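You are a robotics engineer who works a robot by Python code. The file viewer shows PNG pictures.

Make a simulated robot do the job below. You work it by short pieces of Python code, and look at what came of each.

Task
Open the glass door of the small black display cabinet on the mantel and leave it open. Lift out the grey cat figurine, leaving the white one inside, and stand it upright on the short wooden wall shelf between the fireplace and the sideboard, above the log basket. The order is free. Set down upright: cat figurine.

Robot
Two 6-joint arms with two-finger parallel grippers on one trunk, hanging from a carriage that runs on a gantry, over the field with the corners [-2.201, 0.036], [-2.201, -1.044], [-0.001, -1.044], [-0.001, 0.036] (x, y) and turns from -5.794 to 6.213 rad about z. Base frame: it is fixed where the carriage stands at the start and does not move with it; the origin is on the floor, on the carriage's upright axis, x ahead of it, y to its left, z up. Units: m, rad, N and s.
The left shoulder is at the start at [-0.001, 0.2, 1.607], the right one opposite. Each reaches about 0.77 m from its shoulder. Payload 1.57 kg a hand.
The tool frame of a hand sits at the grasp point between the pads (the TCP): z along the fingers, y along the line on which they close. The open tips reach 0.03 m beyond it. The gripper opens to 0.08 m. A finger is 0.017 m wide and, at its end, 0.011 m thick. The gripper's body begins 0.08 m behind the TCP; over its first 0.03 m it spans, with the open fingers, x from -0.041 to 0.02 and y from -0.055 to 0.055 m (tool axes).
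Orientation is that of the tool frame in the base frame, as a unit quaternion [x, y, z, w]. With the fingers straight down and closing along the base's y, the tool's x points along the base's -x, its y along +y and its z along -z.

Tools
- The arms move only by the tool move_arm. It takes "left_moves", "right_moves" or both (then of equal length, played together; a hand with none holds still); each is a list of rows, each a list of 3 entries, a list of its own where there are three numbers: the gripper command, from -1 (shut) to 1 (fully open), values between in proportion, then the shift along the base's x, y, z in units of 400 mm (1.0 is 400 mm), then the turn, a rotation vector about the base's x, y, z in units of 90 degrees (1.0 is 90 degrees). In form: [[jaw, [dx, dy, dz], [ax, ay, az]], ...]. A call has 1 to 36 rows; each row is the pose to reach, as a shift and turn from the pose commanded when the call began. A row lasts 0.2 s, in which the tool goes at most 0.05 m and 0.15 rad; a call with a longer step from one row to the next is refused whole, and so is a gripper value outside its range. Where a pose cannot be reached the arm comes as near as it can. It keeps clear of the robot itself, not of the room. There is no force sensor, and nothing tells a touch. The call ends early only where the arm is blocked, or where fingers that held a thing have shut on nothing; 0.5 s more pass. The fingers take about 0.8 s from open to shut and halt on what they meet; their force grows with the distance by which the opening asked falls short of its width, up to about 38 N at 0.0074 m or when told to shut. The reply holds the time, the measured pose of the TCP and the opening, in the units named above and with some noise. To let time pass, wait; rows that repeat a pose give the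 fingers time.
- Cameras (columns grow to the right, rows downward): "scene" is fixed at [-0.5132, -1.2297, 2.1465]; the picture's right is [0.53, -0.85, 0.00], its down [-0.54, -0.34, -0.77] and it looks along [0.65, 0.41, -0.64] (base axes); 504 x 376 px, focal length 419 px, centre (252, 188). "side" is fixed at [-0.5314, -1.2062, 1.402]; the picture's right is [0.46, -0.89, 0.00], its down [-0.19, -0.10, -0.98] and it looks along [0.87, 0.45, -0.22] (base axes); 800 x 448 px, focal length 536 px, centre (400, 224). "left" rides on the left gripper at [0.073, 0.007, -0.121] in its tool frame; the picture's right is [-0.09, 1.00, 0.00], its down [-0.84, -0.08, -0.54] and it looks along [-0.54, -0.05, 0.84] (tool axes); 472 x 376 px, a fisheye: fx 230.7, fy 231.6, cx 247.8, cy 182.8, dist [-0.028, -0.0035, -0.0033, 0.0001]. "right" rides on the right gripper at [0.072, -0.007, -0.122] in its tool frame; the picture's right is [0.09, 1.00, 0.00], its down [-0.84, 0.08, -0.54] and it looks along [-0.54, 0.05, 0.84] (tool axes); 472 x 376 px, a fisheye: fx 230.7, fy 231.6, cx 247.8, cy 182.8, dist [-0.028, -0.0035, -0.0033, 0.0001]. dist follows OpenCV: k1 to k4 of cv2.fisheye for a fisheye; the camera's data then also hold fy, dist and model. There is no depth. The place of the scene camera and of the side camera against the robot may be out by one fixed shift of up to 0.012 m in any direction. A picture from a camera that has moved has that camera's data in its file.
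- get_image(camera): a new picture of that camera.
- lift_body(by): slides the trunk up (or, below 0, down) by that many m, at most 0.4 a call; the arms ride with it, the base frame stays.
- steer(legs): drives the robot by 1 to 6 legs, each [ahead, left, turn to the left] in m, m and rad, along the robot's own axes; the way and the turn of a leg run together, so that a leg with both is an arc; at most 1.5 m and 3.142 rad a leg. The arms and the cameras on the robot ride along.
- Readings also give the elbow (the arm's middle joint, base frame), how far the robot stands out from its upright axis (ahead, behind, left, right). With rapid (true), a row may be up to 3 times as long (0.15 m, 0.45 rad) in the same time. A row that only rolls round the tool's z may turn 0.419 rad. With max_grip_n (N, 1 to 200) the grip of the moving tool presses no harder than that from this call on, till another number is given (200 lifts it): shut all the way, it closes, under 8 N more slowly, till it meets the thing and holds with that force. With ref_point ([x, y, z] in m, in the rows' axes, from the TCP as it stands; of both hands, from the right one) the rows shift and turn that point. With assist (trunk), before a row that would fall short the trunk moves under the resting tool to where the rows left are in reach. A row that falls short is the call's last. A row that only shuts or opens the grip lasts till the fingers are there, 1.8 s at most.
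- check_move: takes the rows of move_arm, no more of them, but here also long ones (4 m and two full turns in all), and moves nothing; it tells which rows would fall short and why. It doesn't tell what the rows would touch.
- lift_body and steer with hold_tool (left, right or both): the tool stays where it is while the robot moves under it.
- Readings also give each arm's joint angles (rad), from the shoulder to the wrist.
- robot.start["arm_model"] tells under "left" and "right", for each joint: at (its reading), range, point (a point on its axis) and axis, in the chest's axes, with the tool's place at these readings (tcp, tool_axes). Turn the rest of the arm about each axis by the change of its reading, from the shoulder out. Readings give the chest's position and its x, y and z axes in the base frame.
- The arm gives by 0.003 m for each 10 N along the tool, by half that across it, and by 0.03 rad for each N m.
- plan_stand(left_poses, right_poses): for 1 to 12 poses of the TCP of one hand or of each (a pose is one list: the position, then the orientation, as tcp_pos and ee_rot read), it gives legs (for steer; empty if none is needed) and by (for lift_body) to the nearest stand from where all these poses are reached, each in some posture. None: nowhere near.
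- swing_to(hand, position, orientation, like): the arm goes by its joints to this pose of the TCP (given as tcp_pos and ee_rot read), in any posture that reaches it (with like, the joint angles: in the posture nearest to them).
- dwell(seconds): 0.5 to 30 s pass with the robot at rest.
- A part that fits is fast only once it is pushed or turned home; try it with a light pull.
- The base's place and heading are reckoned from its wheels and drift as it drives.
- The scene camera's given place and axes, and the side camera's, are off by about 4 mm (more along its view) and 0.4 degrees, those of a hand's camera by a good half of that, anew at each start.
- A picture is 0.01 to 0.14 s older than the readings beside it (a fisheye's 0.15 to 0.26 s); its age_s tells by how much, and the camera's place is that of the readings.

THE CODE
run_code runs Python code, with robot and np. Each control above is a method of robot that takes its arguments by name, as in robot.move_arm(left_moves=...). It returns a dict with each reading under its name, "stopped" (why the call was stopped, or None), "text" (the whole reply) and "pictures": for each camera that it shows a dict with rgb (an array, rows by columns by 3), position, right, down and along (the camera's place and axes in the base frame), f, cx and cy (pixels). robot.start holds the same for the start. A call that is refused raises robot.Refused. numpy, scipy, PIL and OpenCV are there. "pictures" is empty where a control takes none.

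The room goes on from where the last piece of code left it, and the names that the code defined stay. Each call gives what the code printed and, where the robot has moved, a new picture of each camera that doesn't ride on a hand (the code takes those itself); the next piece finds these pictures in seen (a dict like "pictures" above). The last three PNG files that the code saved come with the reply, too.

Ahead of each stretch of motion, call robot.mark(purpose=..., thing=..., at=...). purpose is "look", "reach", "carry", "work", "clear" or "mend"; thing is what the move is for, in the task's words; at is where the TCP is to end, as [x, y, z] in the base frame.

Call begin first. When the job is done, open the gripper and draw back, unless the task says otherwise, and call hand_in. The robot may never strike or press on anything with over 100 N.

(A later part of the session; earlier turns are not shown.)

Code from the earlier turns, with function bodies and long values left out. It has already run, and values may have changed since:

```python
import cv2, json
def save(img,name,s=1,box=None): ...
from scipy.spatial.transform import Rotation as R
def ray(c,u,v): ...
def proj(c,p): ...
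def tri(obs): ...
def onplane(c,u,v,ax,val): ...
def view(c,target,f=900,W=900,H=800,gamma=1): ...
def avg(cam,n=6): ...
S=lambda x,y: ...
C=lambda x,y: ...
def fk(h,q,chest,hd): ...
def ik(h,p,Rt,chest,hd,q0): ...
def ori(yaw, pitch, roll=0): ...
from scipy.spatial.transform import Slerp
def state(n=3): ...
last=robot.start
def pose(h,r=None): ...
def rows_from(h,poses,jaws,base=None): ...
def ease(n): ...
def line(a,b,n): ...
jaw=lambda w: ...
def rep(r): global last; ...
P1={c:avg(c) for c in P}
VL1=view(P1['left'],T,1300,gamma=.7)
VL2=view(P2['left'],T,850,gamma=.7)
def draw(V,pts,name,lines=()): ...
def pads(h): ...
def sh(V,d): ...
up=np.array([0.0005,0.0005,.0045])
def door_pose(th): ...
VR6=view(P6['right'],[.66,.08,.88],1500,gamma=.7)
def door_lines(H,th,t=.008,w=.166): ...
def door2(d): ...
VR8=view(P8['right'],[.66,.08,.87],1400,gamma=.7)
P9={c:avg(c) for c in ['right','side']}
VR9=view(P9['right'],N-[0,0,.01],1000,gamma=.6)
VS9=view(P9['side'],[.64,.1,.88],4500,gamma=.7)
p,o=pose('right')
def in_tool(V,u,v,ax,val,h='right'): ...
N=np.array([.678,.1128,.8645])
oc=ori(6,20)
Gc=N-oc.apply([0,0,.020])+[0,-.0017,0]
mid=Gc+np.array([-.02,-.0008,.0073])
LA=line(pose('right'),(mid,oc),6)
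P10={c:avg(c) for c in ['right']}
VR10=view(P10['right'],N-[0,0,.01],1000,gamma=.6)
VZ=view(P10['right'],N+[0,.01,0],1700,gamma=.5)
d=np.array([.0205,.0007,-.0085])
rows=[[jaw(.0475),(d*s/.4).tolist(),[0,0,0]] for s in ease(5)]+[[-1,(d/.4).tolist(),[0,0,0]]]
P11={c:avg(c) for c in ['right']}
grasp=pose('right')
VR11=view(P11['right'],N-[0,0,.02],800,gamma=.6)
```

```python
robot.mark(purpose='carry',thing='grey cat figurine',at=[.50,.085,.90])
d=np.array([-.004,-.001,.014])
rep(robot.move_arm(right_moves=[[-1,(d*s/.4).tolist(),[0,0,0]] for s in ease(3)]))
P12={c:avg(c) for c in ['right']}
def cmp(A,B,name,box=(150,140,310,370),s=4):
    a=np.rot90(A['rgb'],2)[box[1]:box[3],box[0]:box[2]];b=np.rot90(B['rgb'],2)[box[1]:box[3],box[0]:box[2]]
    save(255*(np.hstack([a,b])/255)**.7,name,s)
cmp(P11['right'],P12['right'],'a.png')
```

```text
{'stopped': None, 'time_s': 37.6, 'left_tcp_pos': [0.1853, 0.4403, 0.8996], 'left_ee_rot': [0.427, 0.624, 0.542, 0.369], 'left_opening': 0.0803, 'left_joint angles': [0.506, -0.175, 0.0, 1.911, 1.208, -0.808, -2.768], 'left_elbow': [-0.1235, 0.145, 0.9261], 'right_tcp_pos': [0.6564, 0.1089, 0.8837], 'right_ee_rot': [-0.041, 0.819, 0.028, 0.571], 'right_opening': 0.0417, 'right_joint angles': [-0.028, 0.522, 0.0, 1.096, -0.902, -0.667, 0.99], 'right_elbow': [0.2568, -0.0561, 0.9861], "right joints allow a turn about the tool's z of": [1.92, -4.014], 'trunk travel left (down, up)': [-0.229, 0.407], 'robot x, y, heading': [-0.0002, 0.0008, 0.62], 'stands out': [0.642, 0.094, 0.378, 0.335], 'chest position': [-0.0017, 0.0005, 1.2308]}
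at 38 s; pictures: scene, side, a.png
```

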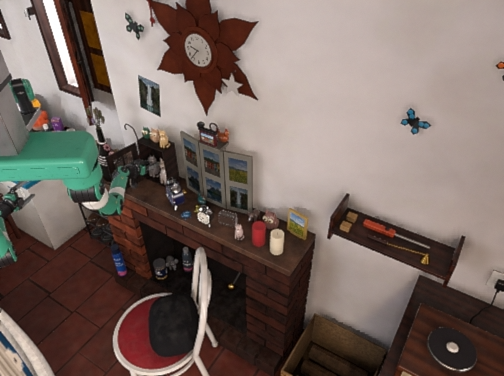

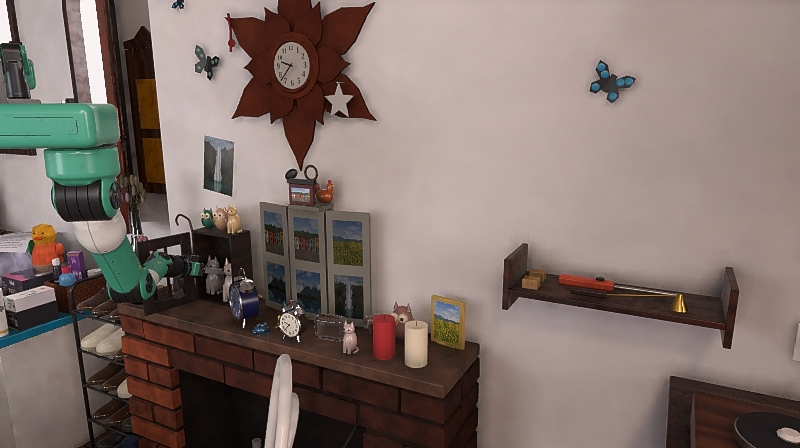

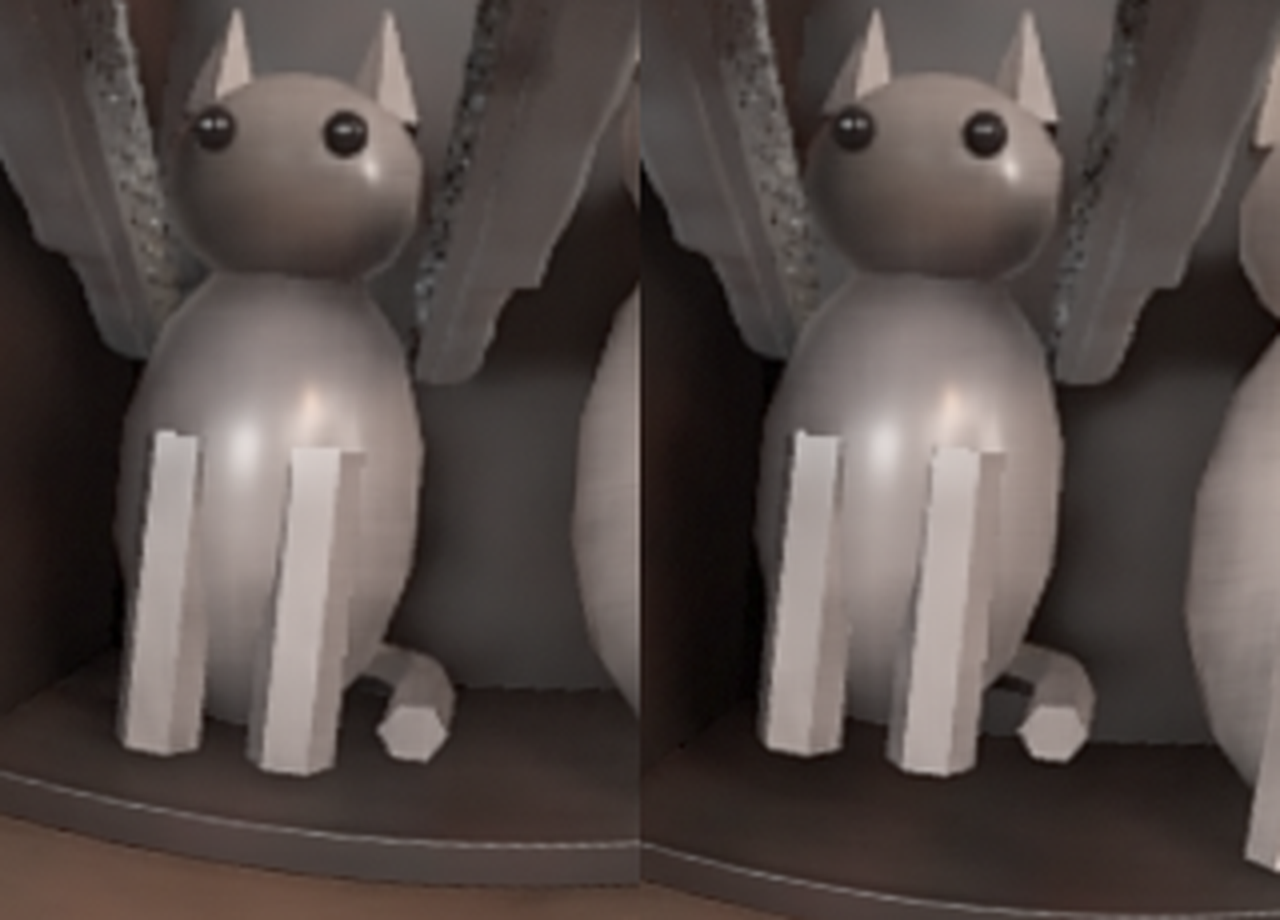

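```python
p0,o_=pose('right')
n=11;LA=[]
for s in ease(n):
    LA.append((p0+np.array([-.186*s,-.008*s-.02*s*s,.008*s]),R.from_euler('z',10*max(0,(s-.35)/.65)**1.3,degrees=True)*o_))
rm=rows_from('right',LA,-1)
t=robot.check_move(right_moves=rm)['text'];print(t);assert 'would fall short' not in t
robot.mark(purpose='carry',thing='grey cat figurine',at=[.66,-1.265,1.081])
rep(robot.move_arm(right_moves=rm));assert not last['stopped']
P13={c:avg(c) for c in ['right']}
save(np.rot90(P13['right']['rgb'],2),'a.png',2)
assert last['right_opening']>.039
rep(robot.lift_body(by=.255));assert not last['stopped']
x,y,hd=last['robot x, y, heading'];dx,dy=-.006-x,-1.03-y
rep(robot.steer(legs=[[dx*np.cos(hd)+dy*np.sin(hd),-dx*np.sin(hd)+dy*np.cos(hd),0]]))
P14={c:avg(c) for c in ['right']}
save(np.rot90(P14['right']['rgb'],2),'b.png',2);cmp(P11['right'],P14['right'],'c.png')
```

```text
every row is in reach
{'stopped': None, 'time_s': 40.4, 'left_tcp_pos': [0.1854, 0.4403, 0.8996], 'left_ee_rot': [0.427, 0.624, 0.542, 0.369], 'left_opening': 0.0803, 'left_joint angles': [0.506, -0.175, 0.0, 1.911, 1.208, -0.808, -2.77], 'left_elbow': [-0.1235, 0.145, 0.9261], 'right_tcp_pos': [0.4707, 0.0817, 0.892], 'right_ee_rot': [-0.113, 0.815, 0.079, 0.563], 'right_opening': 0.0415, 'right_joint angles': [-0.265, -0.077, 0.0, 1.981, -0.74, -0.913, 0.749], 'right_elbow': [0.12, -0.1534, 0.9237], "right joints allow a turn about the tool's z of": [2.269, -3.665], 'trunk travel left (down, up)': [-0.229, 0.407], 'robot x, y, heading': [-0.0002, 0.0008, 0.62], 'stands out': [0.473, 0.094, 0.378, 0.277], 'chest position': [-0.0016, 0.0005, 1.2308]}
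{'stopped': None, 'time_s': 44.1, 'left_tcp_pos': [0.1847, 0.4392, 1.1539], 'left_ee_rot': [0.427, 0.624, 0.542, 0.369], 'left_opening': 0.0803, 'left_joint angles': [0.504, -0.175, 0.0, 1.908, 1.21, -0.806, -2.772], 'left_elbow': [-0.1252, 0.1454, 1.1773], 'right_tcp_pos': [0.47, 0.0821, 1.145], 'right_ee_rot': [-0.113, 0.815, 0.079, 0.563], 'right_opening': 0.0415, 'right_joint angles': [-0.265, -0.079, 0.0, 1.979, -0.742, -0.911, 0.752], 'right_elbow': [0.118, -0.1557, 1.1819], 'trunk travel left (down, up)': [-0.484, 0.152], 'robot x, y, heading': [-0.0002, 0.0008, 0.62], 'stands out': [0.472, 0.094, 0.378, 0.277], 'chest position': [-0.0016, -0.0004, 1.4852]}
{'stopped': None, 'time_s': 49.7, 'left_tcp_pos': [0.1712, -0.5878, 1.1549], 'left_ee_rot': [0.427, 0.624, 0.542, 0.369], 'left_opening': 0.0803, 'left_joint angles': [0.506, -0.175, 0.0, 1.911, 1.208, -0.808, -2.768], 'left_elbow': [-0.14, -0.8824, 1.1789], 'right_tcp_pos': [0.4582, -0.946, 1.1468], 'right_ee_rot': [-0.111, 0.813, 0.08, 0.566], 'right_opening': 0.0415, 'right_joint angles': [-0.264, -0.08, 0.0, 1.981, -0.744, -0.904, 0.756], 'right_elbow': [0.1065, -1.1852, 1.1808], 'trunk travel left (down, up)': [-0.484, 0.152], 'robot x, y, heading': [-0.0137, -1.0276, 0.621], 'stands out': [0.472, 0.094, 0.378, 0.277], 'chest position': [-0.016, -1.0291, 1.485]}
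at 50 s; pictures: scene, side, a.png, b.png, c.png
```

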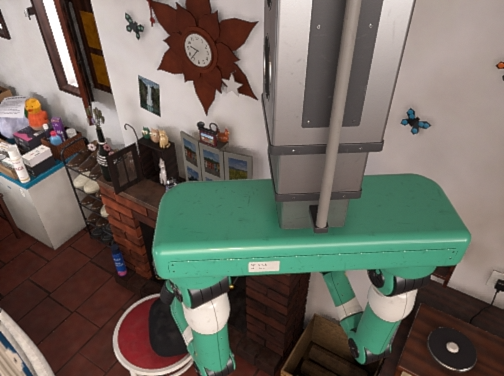

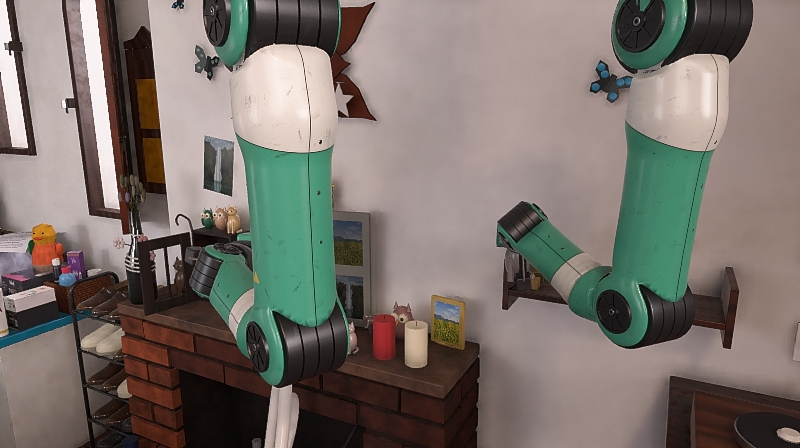

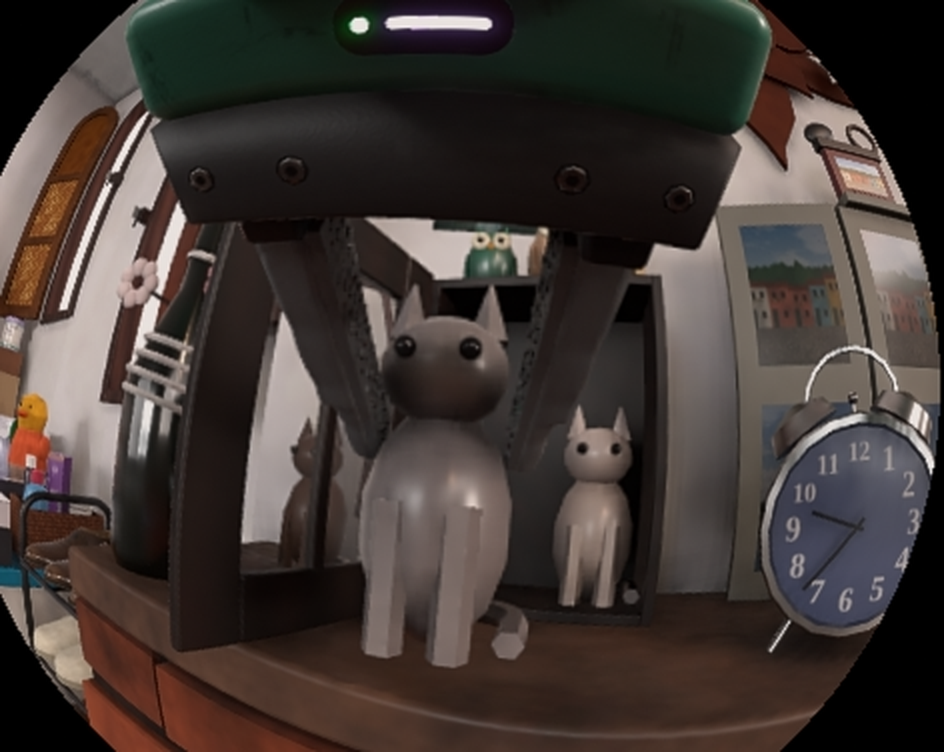

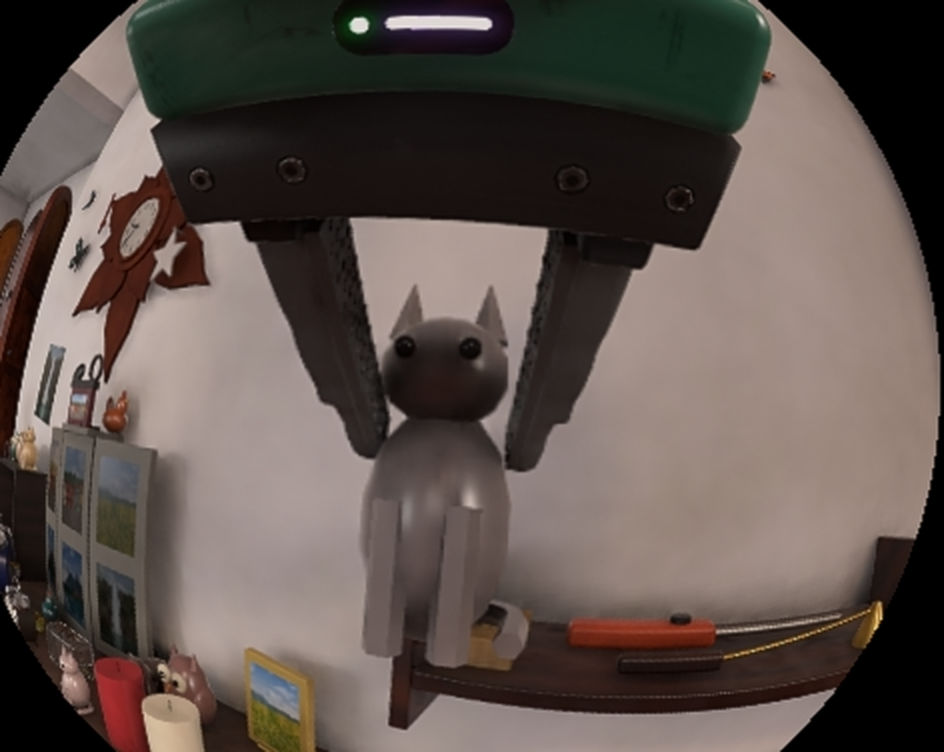

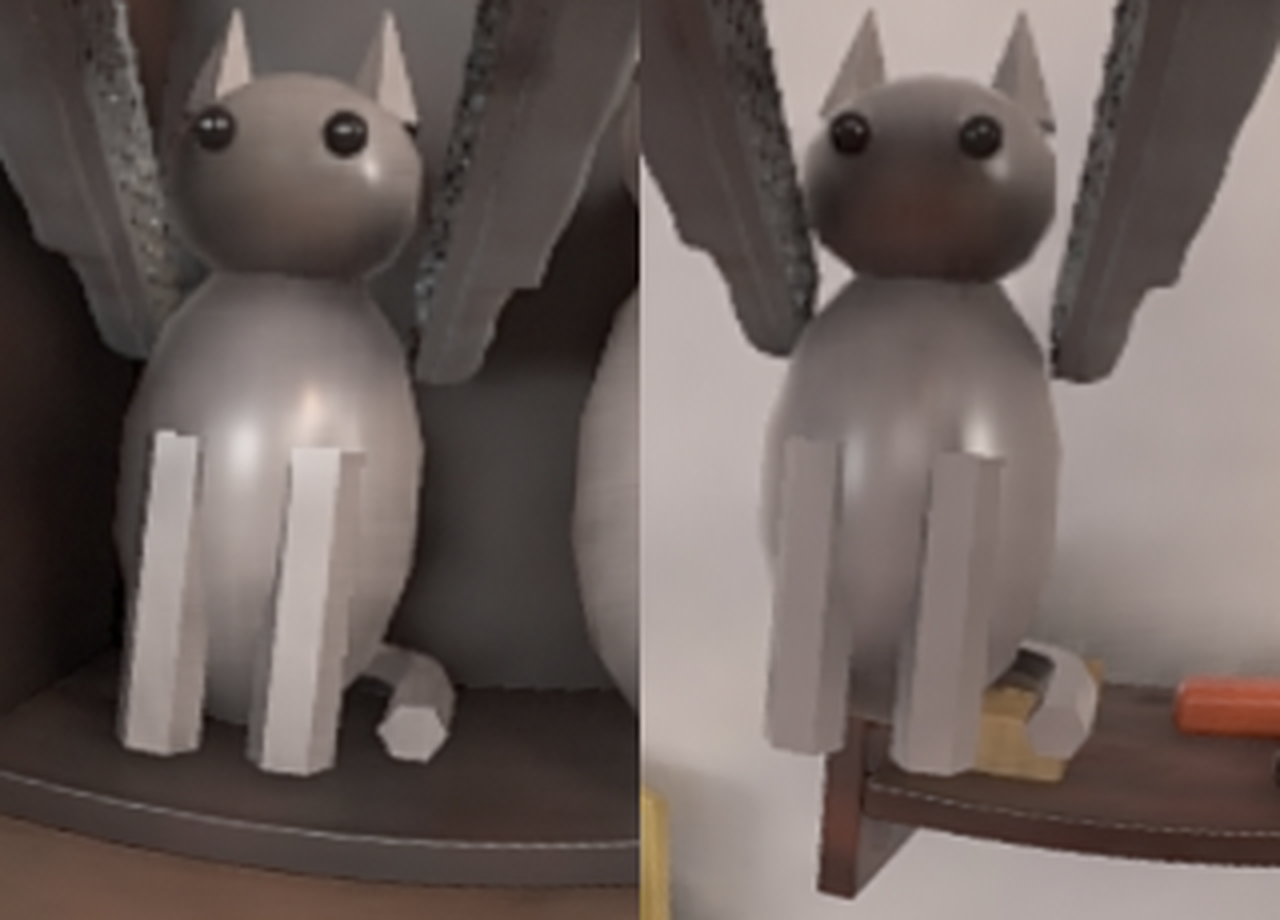

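```python
og=grasp[1]
tg=(np.array([.52,-1.262,1.135]),og)
LA=line(pose('right'),tg,13);rm=rows_from('right',LA,-1)
t=robot.check_move(right_moves=rm)['text'];print(t);assert 'would fall short' not in t
rep(robot.move_arm(right_moves=rm))
P15={c:avg(c) for c in ['right','left']}
VA=view(P14['right'],[.66,-1.15,1.02],900,W=1100,H=600,gamma=.6);VB=view(P15['right'],[.66,-1.21,1.03],700,W=1100,H=700,gamma=.6)
VLs=view(P15['left'],[.62,-1.23,1.05],2200,W=1000,H=700,gamma=.6)
save(VA['rgb'],'a.png');save(VB['rgb'],'b.png');save(VLs['rgb'],'c.png')
```

```text
every row is in reach
{'stopped': None, 'time_s': 52.9, 'left_tcp_pos': [0.1712, -0.5877, 1.155], 'left_ee_rot': [0.427, 0.624, 0.542, 0.369], 'left_opening': 0.0803, 'left_joint angles': [0.506, -0.175, 0.0, 1.911, 1.208, -0.81, -2.768], 'left_elbow': [-0.14, -0.8824, 1.1789], 'right_tcp_pos': [0.5173, -1.2628, 1.135], 'right_ee_rot': [-0.043, 0.821, 0.03, 0.568], 'right_opening': 0.0415, 'right_joint angles': [1.042, -0.133, 0.0, 1.983, 0.7, -0.824, -0.723], 'right_elbow': [0.0936, -1.1882, 1.1787], "right joints allow a turn about the tool's z of": [3.665, -2.269], 'trunk travel left (down, up)': [-0.484, 0.152], 'robot x, y, heading': [-0.0137, -1.0278, 0.621], 'stands out': [0.444, 0.094, 0.378, 0.543], 'chest position': [-0.016, -1.0292, 1.485]}
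at 53 s; pictures: scene, side, a.png, b.png, c.png
```

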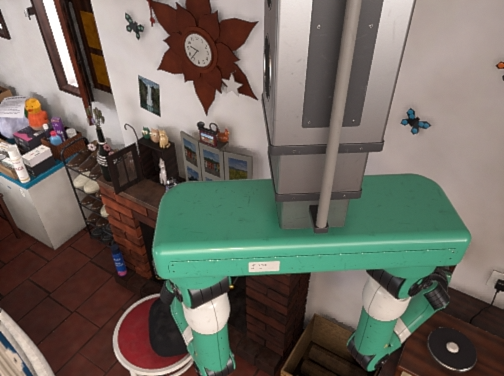

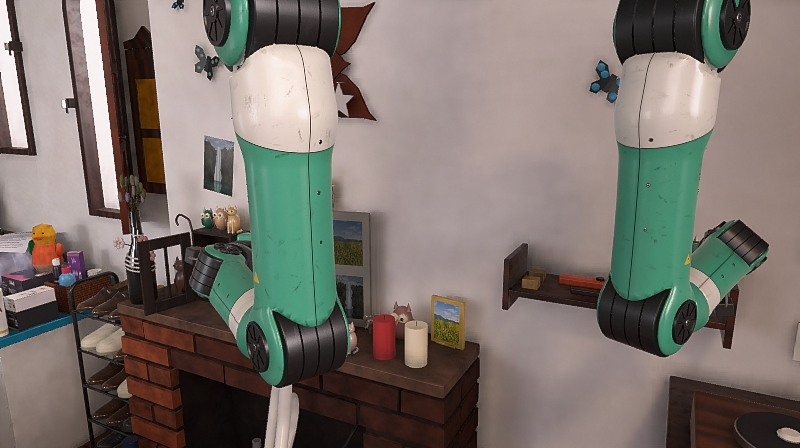

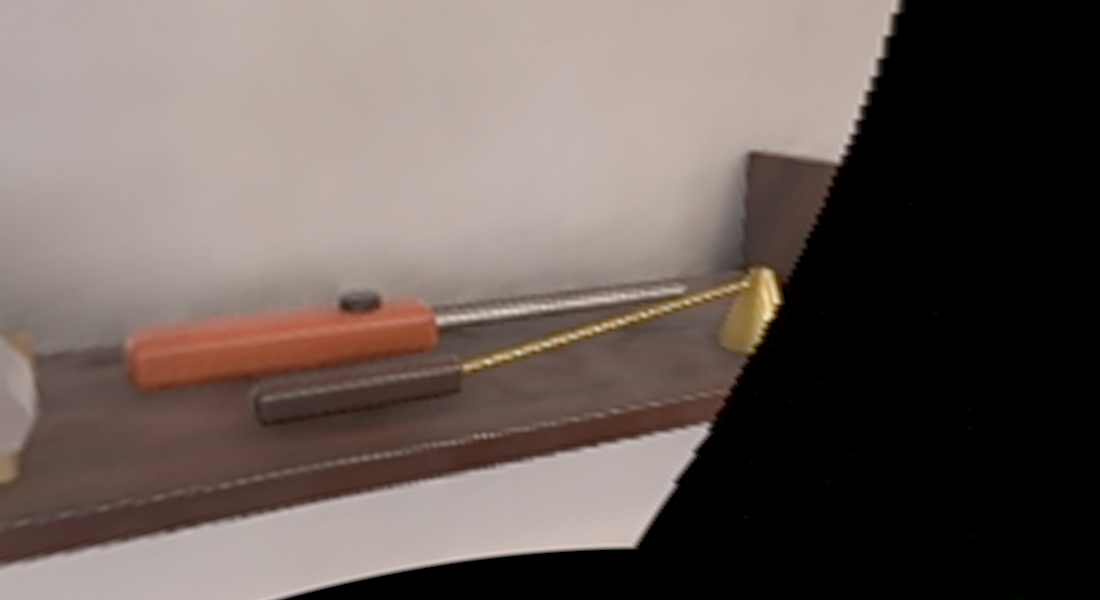

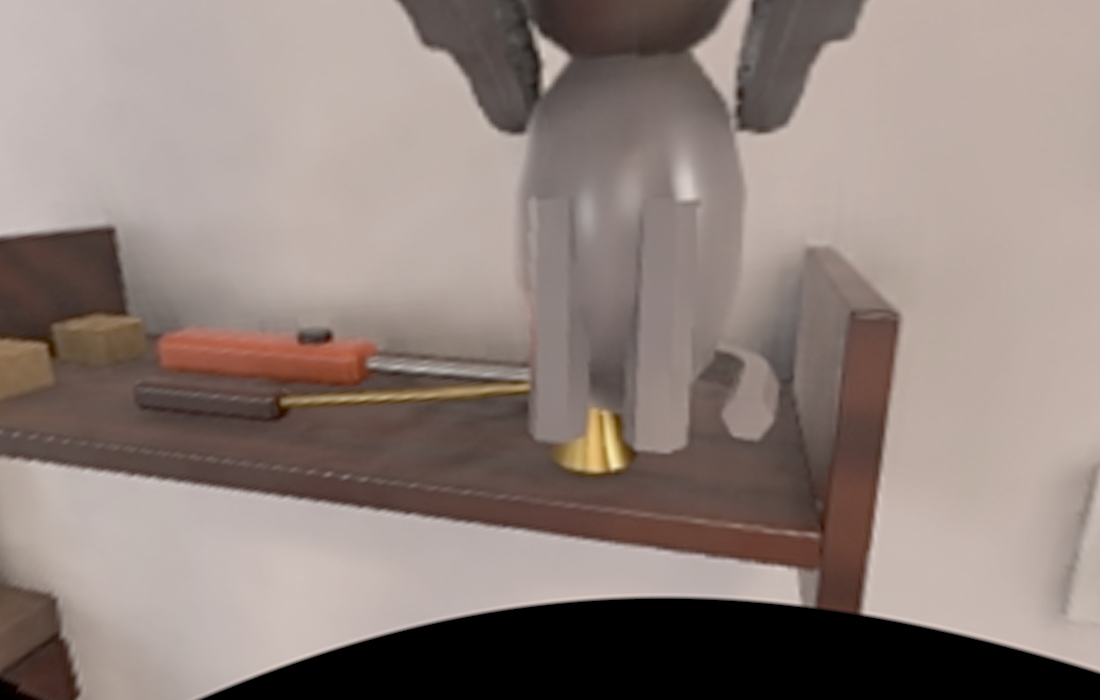

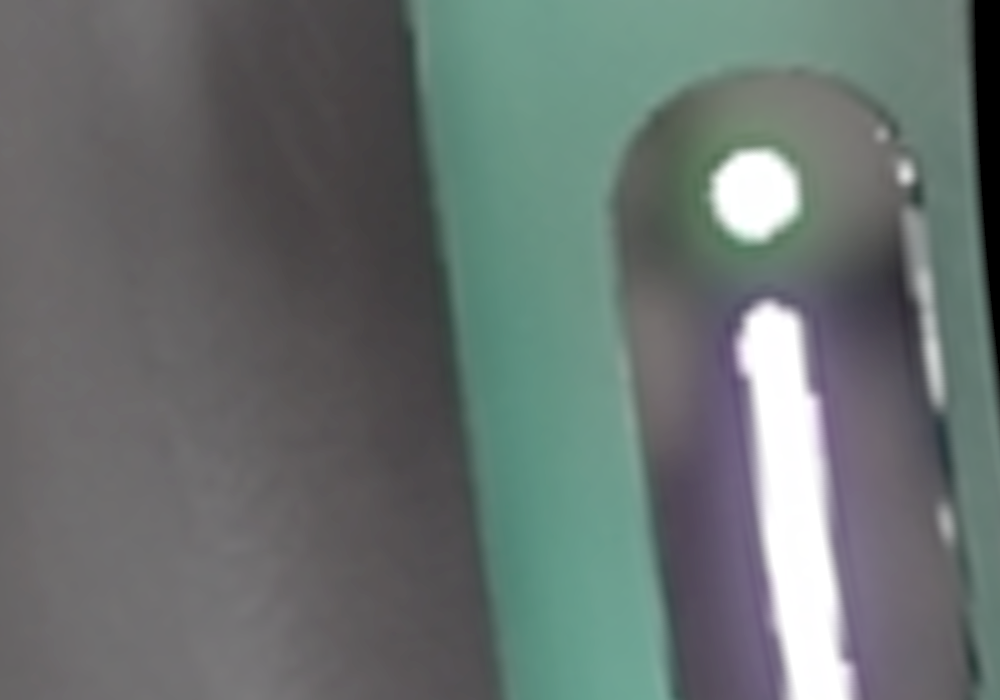

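```python
for n,a,b in[('button',(360,299),(315,335)),('rod start',(463,369),(281,402)),('tube start',(438,321),(369,363)),('board top back',(750,152),(807,248)),('handle end',(258,405),(138,394))]:
    print(n,tri([(VA,*a),(VB,*b)]))
print('fixed: rod start',tri([S(468,299),C(461,379)]),'tube',tri([S(497,266),C(511,325)]))
for z in(.995,1.0,1.005):
    print(z)
    for n,V,a in[('FR',VB,(822,536)),('edge',VB,(5,432)),('edge',VB,(480,494)),('edgeA',VA,(5,526)),('edgeA',VA,(480,437)),('edgeA',VA,(720,392)),('BR',VB,(795,380)),('BR A',VA,(743,268)),('coneL',VB,(553,459)),('coneR',VB,(635,461)),('coneF',VB,(595,474)),('coneA',VA,(720,343))]:
        print('  ',n,onplane(V,*a,2,z))
    print('   tip',onplane(VA,686,288,2,z+.01))
```

```text
button (array([ 0.6897, -1.0758,  1.0213]), [array([0.1, 1.1]), array([ 0.1, -0.9])])
rod start (array([ 0.6272, -1.0984,  1.0074]), [array([-0. , -0.1]), array([-0. ,  0.1])])
tube start (array([ 0.6856, -1.1083,  1.0092]), [array([-0. , -0.2]), array([-0. ,  0.2])])
board top back (array([ 0.7452, -1.317 ,  1.0671]), [array([-0. ,  0.4]), array([ 0. , -0.4])])
handle end (array([ 0.6255, -1.0242,  1.0057]), [array([0.3, 1.7]), array([ 0.2, -1.3])])
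fixed: rod start (array([ 0.6293, -1.0941,  1.0103]), [array([-1.8, -0.3]), array([1. , 0.4])]) tube (array([ 0.6883, -1.104 ,  1.0118]), [array([-0.8, -0.1]), array([0.5, 0.2])])
0.995
   FR [ 0.5924 -1.3162  0.995 ]
   edge [ 0.5926 -0.9844  0.995 ]
   edge [ 0.5914 -1.203   0.995 ]
   edgeA [ 0.5925 -0.9513  0.995 ]
   edgeA [ 0.5924 -1.0915  0.995 ]
   edgeA [ 0.5924 -1.1906  0.995 ]
   BR [ 0.7597 -1.3186  0.995 ]
   BR A [ 0.7603 -1.3285  0.995 ]
   coneL [ 0.6269 -1.2202  0.995 ]
   coneR [ 0.6334 -1.2515  0.995 ]
   coneF [ 0.6179 -1.2388  0.995 ]
   coneA [ 0.6432 -1.2271  0.995 ]
   tip [ 0.7013 -1.2471  1.005 ]
1.0
   FR [ 0.5831 -1.3149  1.    ]
   edge [ 0.5833 -0.9977  1.    ]
   edge [ 0.5821 -1.2067  1.    ]
   edgeA [ 0.5818 -0.9529  1.    ]
   edgeA [ 0.5818 -1.0875  1.    ]
   edgeA [ 0.5818 -1.1826  1.    ]
   BR [ 0.743  -1.3172  1.    ]
   BR A [ 0.7429 -1.315   1.    ]
   coneL [ 0.6161 -1.223   1.    ]
   coneR [ 0.6223 -1.253   1.    ]
   coneF [ 0.6074 -1.2409  1.    ]
   coneA [ 0.6305 -1.2177  1.    ]
   tip [ 0.685 -1.236  1.01 ]
1.005
   FR [ 0.5737 -1.3135  1.005 ]
   edge [ 0.5739 -1.011   1.005 ]
   edge [ 0.5728 -1.2103  1.005 ]
   edgeA [ 0.5712 -0.9545  1.005 ]
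   edgeA [ 0.5711 -1.0835  1.005 ]
   edgeA [ 0.5711 -1.1747  1.005 ]
   BR [ 0.7263 -1.3157  1.005 ]
   BR A [ 0.7256 -1.3016  1.005 ]
   coneL [ 0.6052 -1.2259  1.005 ]
   coneR [ 0.6112 -1.2545  1.005 ]
   coneF [ 0.597  -1.2429  1.005 ]
   coneA [ 0.6178 -1.2083  1.005 ]
   tip [ 0.6687 -1.2249  1.015 ]
at 53 s; pictures: none, as the robot has not moved
```

```python
p0,o_=pose('right');pl=np.array([.6635,-1.271,1.080])
sl=Slerp([0,1],R.concatenate([o_,og]))
fr=[.1,.25,.45,.65,.82,.94,1,1,1,1];zz=[1.135,1.135,1.135,1.135,1.134,1.131,1.122,1.108,1.096,1.089]
LA=[(np.r_[(p0+(pl-p0)*f)[:2],z],sl(f)) for f,z in zip(fr,zz)]
rm=rows_from('right',LA,-1)
t=robot.check_move(right_moves=rm)['text'];print(t);assert 'would fall short' not in t
robot.mark(purpose='carry',thing='grey cat figurine',at=pl.tolist())
rep(robot.move_arm(right_moves=rm))
P16={c:avg(c) for c in ['right']}
VC=view(P16['right'],[.67,-1.265,1.03],800,W=1000,H=700,gamma=.6)
draw(VC,[],'a.png',[[[.584,-1.1,.999],[.584,-1.316,.999],[.745,-1.317,.999],[.745,-1.1,.999]]]);cmp(P11['right'],P16['right'],'c.png')
```

```text
every row is in reach
{'stopped': None, 'time_s': 55.4, 'left_tcp_pos': [0.1711, -0.5878, 1.155], 'left_ee_rot': [0.427, 0.624, 0.542, 0.369], 'left_opening': 0.0803, 'left_joint angles': [0.506, -0.175, 0.0, 1.911, 1.208, -0.808, -2.768], 'left_elbow': [-0.14, -0.8824, 1.1789], 'right_tcp_pos': [0.6642, -1.2698, 1.0882], 'right_ee_rot': [-0.04, 0.818, 0.025, 0.573], 'right_opening': 0.0415, 'right_joint angles': [0.892, 0.347, 0.0, 1.173, 0.85, -0.468, -0.929], 'right_elbow': [0.2265, -1.2285, 1.2087], "right joints allow a turn about the tool's z of": [3.84, -2.094], 'trunk travel left (down, up)': [-0.484, 0.152], 'robot x, y, heading': [-0.0137, -1.0278, 0.621], 'stands out': [0.457, 0.094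, 0.378, 0.634], 'chest position': [-0.0161, -1.0291, 1.485]}
at 55 s; pictures: scene, side, a.png, c.png
```

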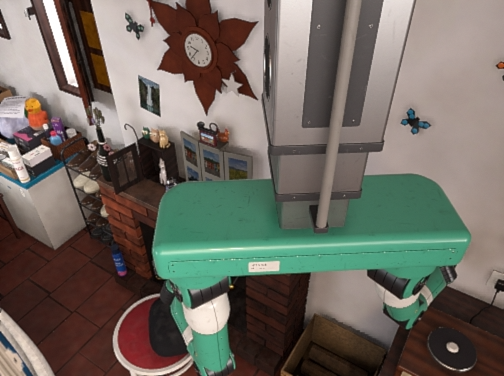

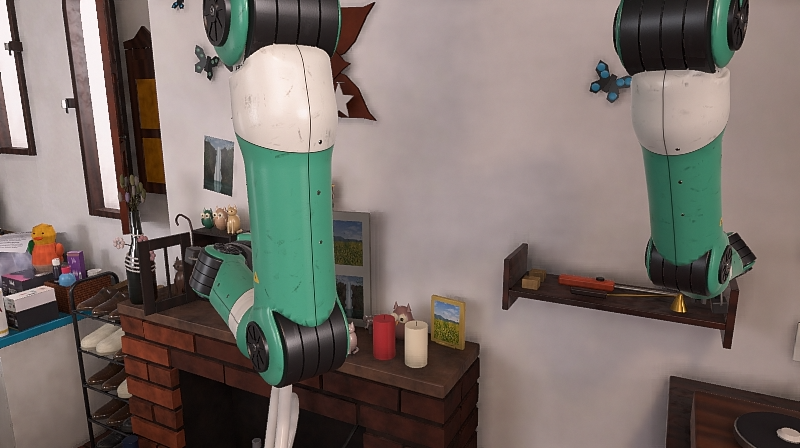

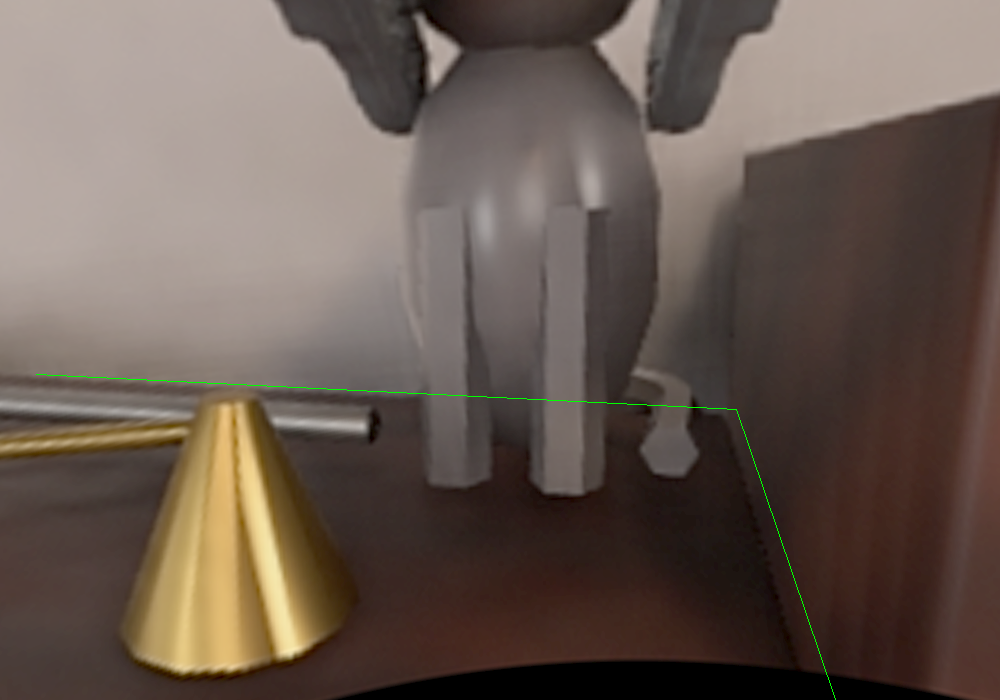

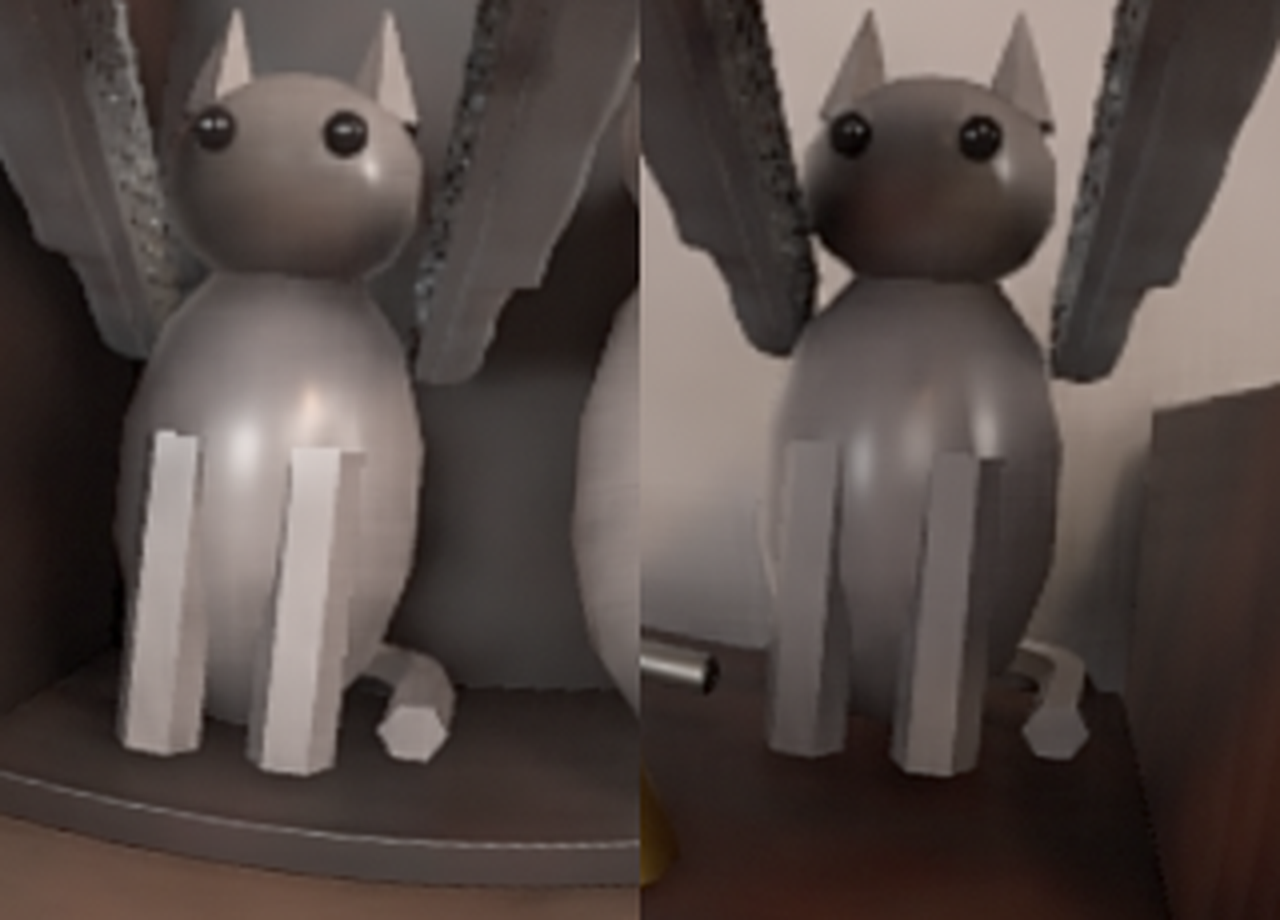

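```python
print('cone base ctr',tri([(VC,238,617),(VB,594,460)]),'tip',tri([(VC,374,425),(VA,686,288)]),'top',tri([(VC,229,396),(VA,762,269)]))
print('cone base',onplane(VC,238,617,0,.620),'back',onplane(VC,725,412,0,.745))
d=np.array([0,0,-.0095])
rep(robot.move_arm(right_moves=[[-1,(d*s/.4).tolist(),[0,0,0]] for s in (.35,.65,.85,1)]))
P17={c:avg(c) for c in ['right']}
cmp(P16['right'],P17['right'],'c.png')
def shift(A,B,box):
    g=lambda X:cv2.cvtColor(np.rot90(X['rgb'],2).astype(np.float32),cv2.COLOR_RGB2GRAY)
    a=cv2.resize(g(A)[box[1]:box[3],box[0]:box[2]],None,fx=8,fy=8,interpolation=cv2.INTER_CUBIC);b=cv2.resize(g(B)[box[1]-16:box[3]+16,box[0]-16:box[2]+16],None,fx=8,fy=8,interpolation=cv2.INTER_CUBIC)
    m=cv2.matchTemplate(b,a,cv2.TM_CCOEFF_NORMED);_,v,_,l=cv2.minMaxLoc(m);return np.array(l)/8-16,round(v,2)
for n,bx in[('eyes',(195,166,243,182)),('feet',(182,318,236,337)),('tail',(247,315,264,333)),('lighter',(152,296,173,316))]: print(n,shift(P16['right'],P17['right'],bx))
```

```text
cone base ctr (array([ 0.6188, -1.2378,  1.0011]), [array([2.3, 7. ]), array([-0.9, -2.5])]) tip (array([ 0.6834, -1.2351,  1.0099]), [array([ 0.1, -2.4]), array([0.2, 1.1])]) top (array([ 0.6262, -1.2345,  1.032 ]), [array([ 0.1, -1.6]), array([0.1, 0.5])])
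cone base [ 0.62   -1.2368  1.0014] back [ 0.745  -1.3139  0.9982]
{'stopped': None, 'time_s': 56.4, 'left_tcp_pos': [0.1714, -0.5881, 1.1549], 'left_ee_rot': [0.426, 0.624, 0.541, 0.369], 'left_opening': 0.0803, 'left_joint angles': [0.506, -0.175, 0.0, 1.911, 1.208, -0.808, -2.77], 'left_elbow': [-0.14, -0.8824, 1.1789], 'right_tcp_pos': [0.6658, -1.2702, 1.0807], 'right_ee_rot': [-0.04, 0.818, 0.026, 0.574], 'right_opening': 0.0415, 'right_joint angles': [0.89, 0.358, 0.0, 1.119, 0.923, -0.436, -1.011], 'right_elbow': [0.2311, -1.2323, 1.2126], "right joints allow a turn about the tool's z of": [4.014, -1.92], 'trunk travel left (down, up)': [-0.484, 0.152], 'robot x, y, heading': [-0.0137, -1.0278, 0.621], 'stands out': [0.457, 0.094, 0.378, 0.635], 'chest position': [-0.0159, -1.0294, 1.485]}
eyes (array([ 0.125, -0.125]), 0.98)
feet (array([-0.5  , -0.125]), 0.99)
tail (array([-0.25,  0.25]), 0.99)
lighter (array([ -0.375, -10.625]), 0.93)
at 56 s; pictures: scene, side, c.png
```

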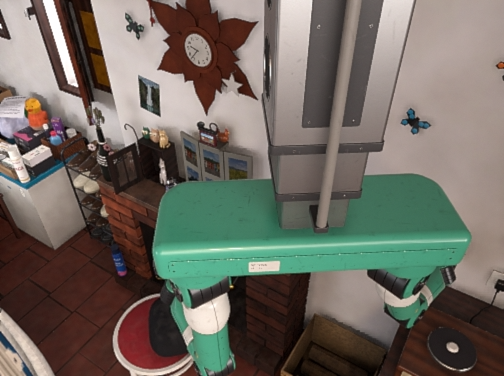

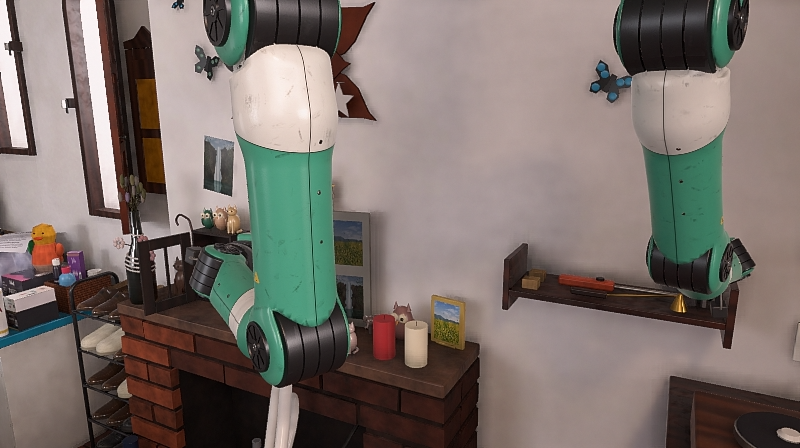

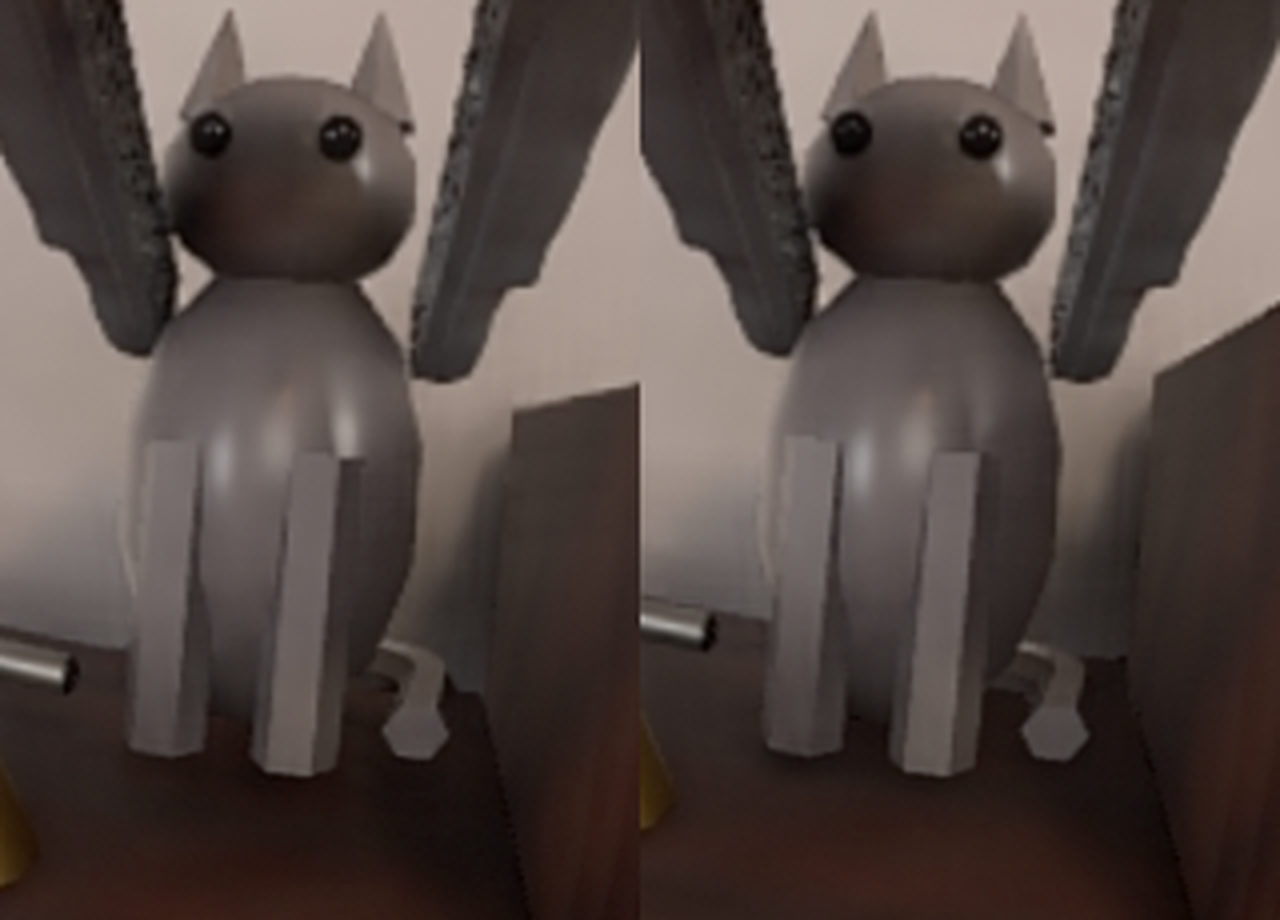

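```python
robot.mark(purpose='clear',thing='grey cat figurine',at=[.52,-1.283,1.135])
rep(robot.move_arm(right_moves=[[jaw(w),[0,0,z/.4],[0,0,0]] for w,z in((.046,.0005),(.052,.001),(.058,.001))]))
P18={c:avg(c) for c in ['right']}
cmp(P17['right'],P18['right'],'c.png')
```

```text
{'stopped': None, 'time_s': 58.6, 'left_tcp_pos': [0.1715, -0.5879, 1.1549], 'left_ee_rot': [0.426, 0.623, 0.542, 0.37], 'left_opening': 0.0803, 'left_joint angles': [0.506, -0.175, 0.0, 1.911, 1.208, -0.808, -2.768], 'left_elbow': [-0.14, -0.8824, 1.1789], 'right_tcp_pos': [0.6661, -1.2689, 1.0804], 'right_ee_rot': [-0.038, 0.818, 0.029, 0.573], 'right_opening': 0.0583, 'right_joint angles': [0.89, 0.361, 0.0, 1.114, 0.922, -0.44, -1.002], 'right_elbow': [0.2382, -1.2254, 1.2112], "right joints allow a turn about the tool's z of": [4.014, -1.92], 'trunk travel left (down, up)': [-0.484, 0.152], 'robot x, y, heading': [-0.0137, -1.0278, 0.621], 'stands out': [0.462, 0.094, 0.378, 0.642], 'chest position': [-0.0158, -1.0293, 1.485]}
at 59 s; pictures: scene, side, c.png
```

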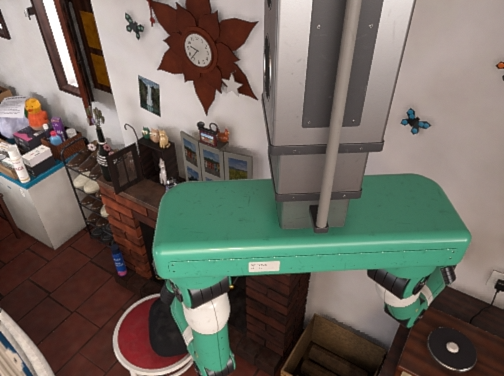

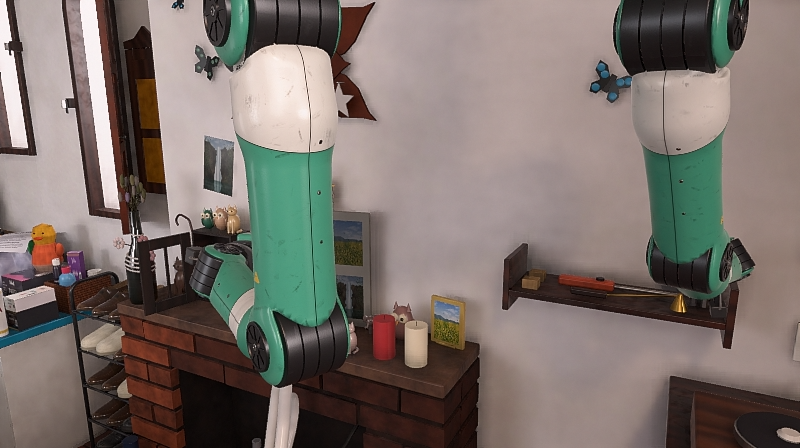

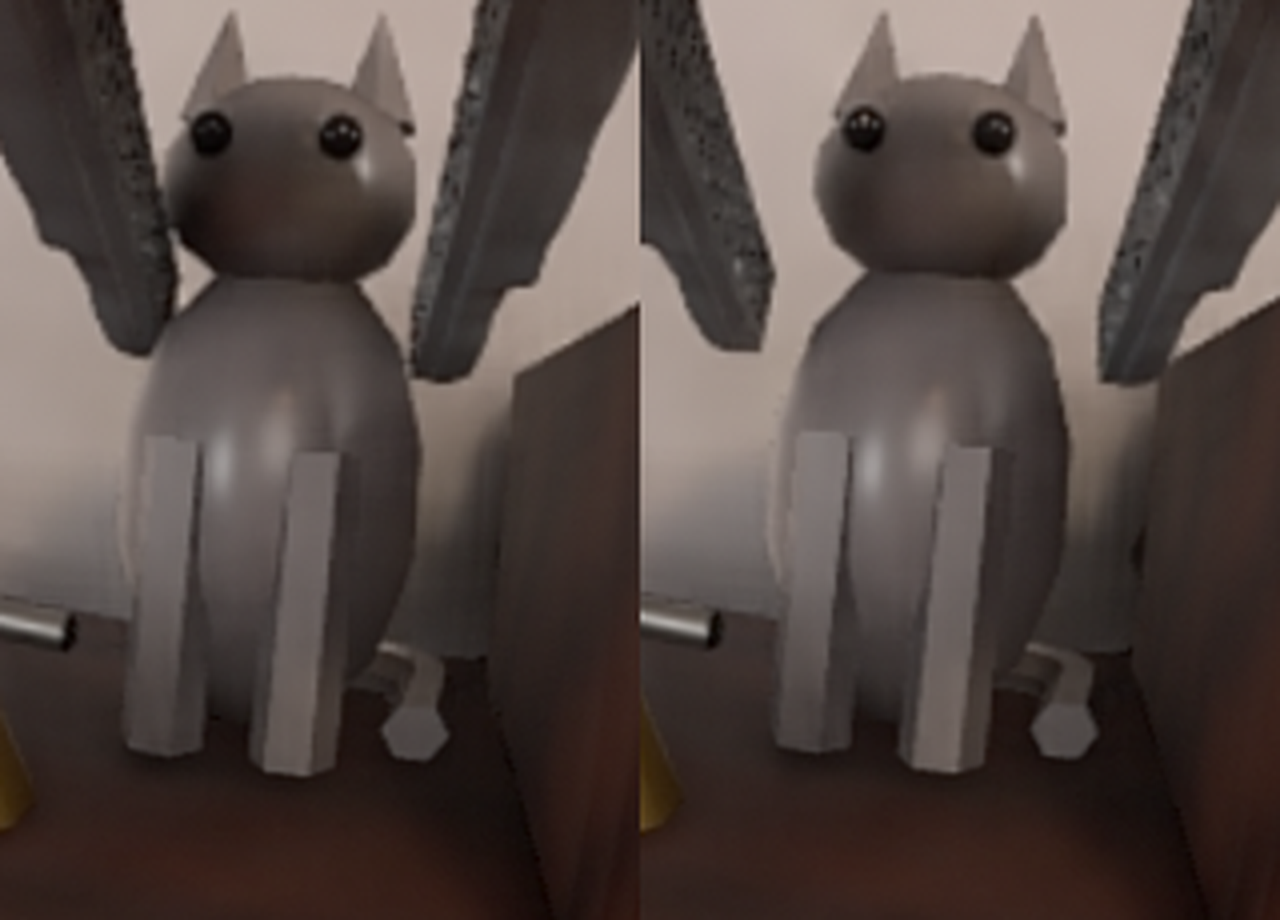

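```python
d=np.array([-.15,-.012,.058]);E=ease(9)
rm=[[float(np.interp(s,[0,.35,.9],[jaw(.058),jaw(.058),1])),(d*s/.4).tolist(),[0,0,0]] for s in E]
t=robot.check_move(right_moves=rm)['text'];print(t);assert 'would fall short' not in t
rep(robot.move_arm(right_moves=rm))
P19={c:avg(c) for c in ['right','side','scene']}
save(view(P19['right'],[.67,-1.2,1.05],600,W=1000,H=650,gamma=.7)['rgb'],'a.png')
bx=(slice(165,345),slice(105,275))
save(255*(np.hstack([P1['side']['rgb'][bx],P19['side']['rgb'][bx]])/255)**.7,'b.png',4)
bx=(slice(95,205),slice(80,200))
save(255*(np.hstack([P1['scene']['rgb'][bx],P19['scene']['rgb'][bx]])/255)**.7,'c.png',5)
```

```text
every row is in reach
{'stopped': None, 'time_s': 61.0, 'left_tcp_pos': [0.1715, -0.5879, 1.155], 'left_ee_rot': [0.426, 0.623, 0.542, 0.37], 'left_opening': 0.0803, 'left_joint angles': [0.506, -0.175, 0.0, 1.911, 1.208, -0.808, -2.768], 'left_elbow': [-0.14, -0.8824, 1.1789], 'right_tcp_pos': [0.517, -1.2831, 1.1373], 'right_ee_rot': [-0.039, 0.819, 0.029, 0.572], 'right_opening': 0.08, 'right_joint angles': [1.117, -0.113, 0.0, 1.97, 0.768, -0.866, -0.787], 'right_elbow': [0.0989, -1.1905, 1.1796], "right joints allow a turn about the tool's z of": [3.665, -2.094], 'trunk travel left (down, up)': [-0.484, 0.152], 'robot x, y, heading': [-0.0137, -1.0278, 0.621], 'stands out': [0.444, 0.094, 0.378, 0.575], 'chest position': [-0.0158, -1.0293, 1.485]}
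at 61 s; pictures: scene, side, a.png, b.png, c.png
```

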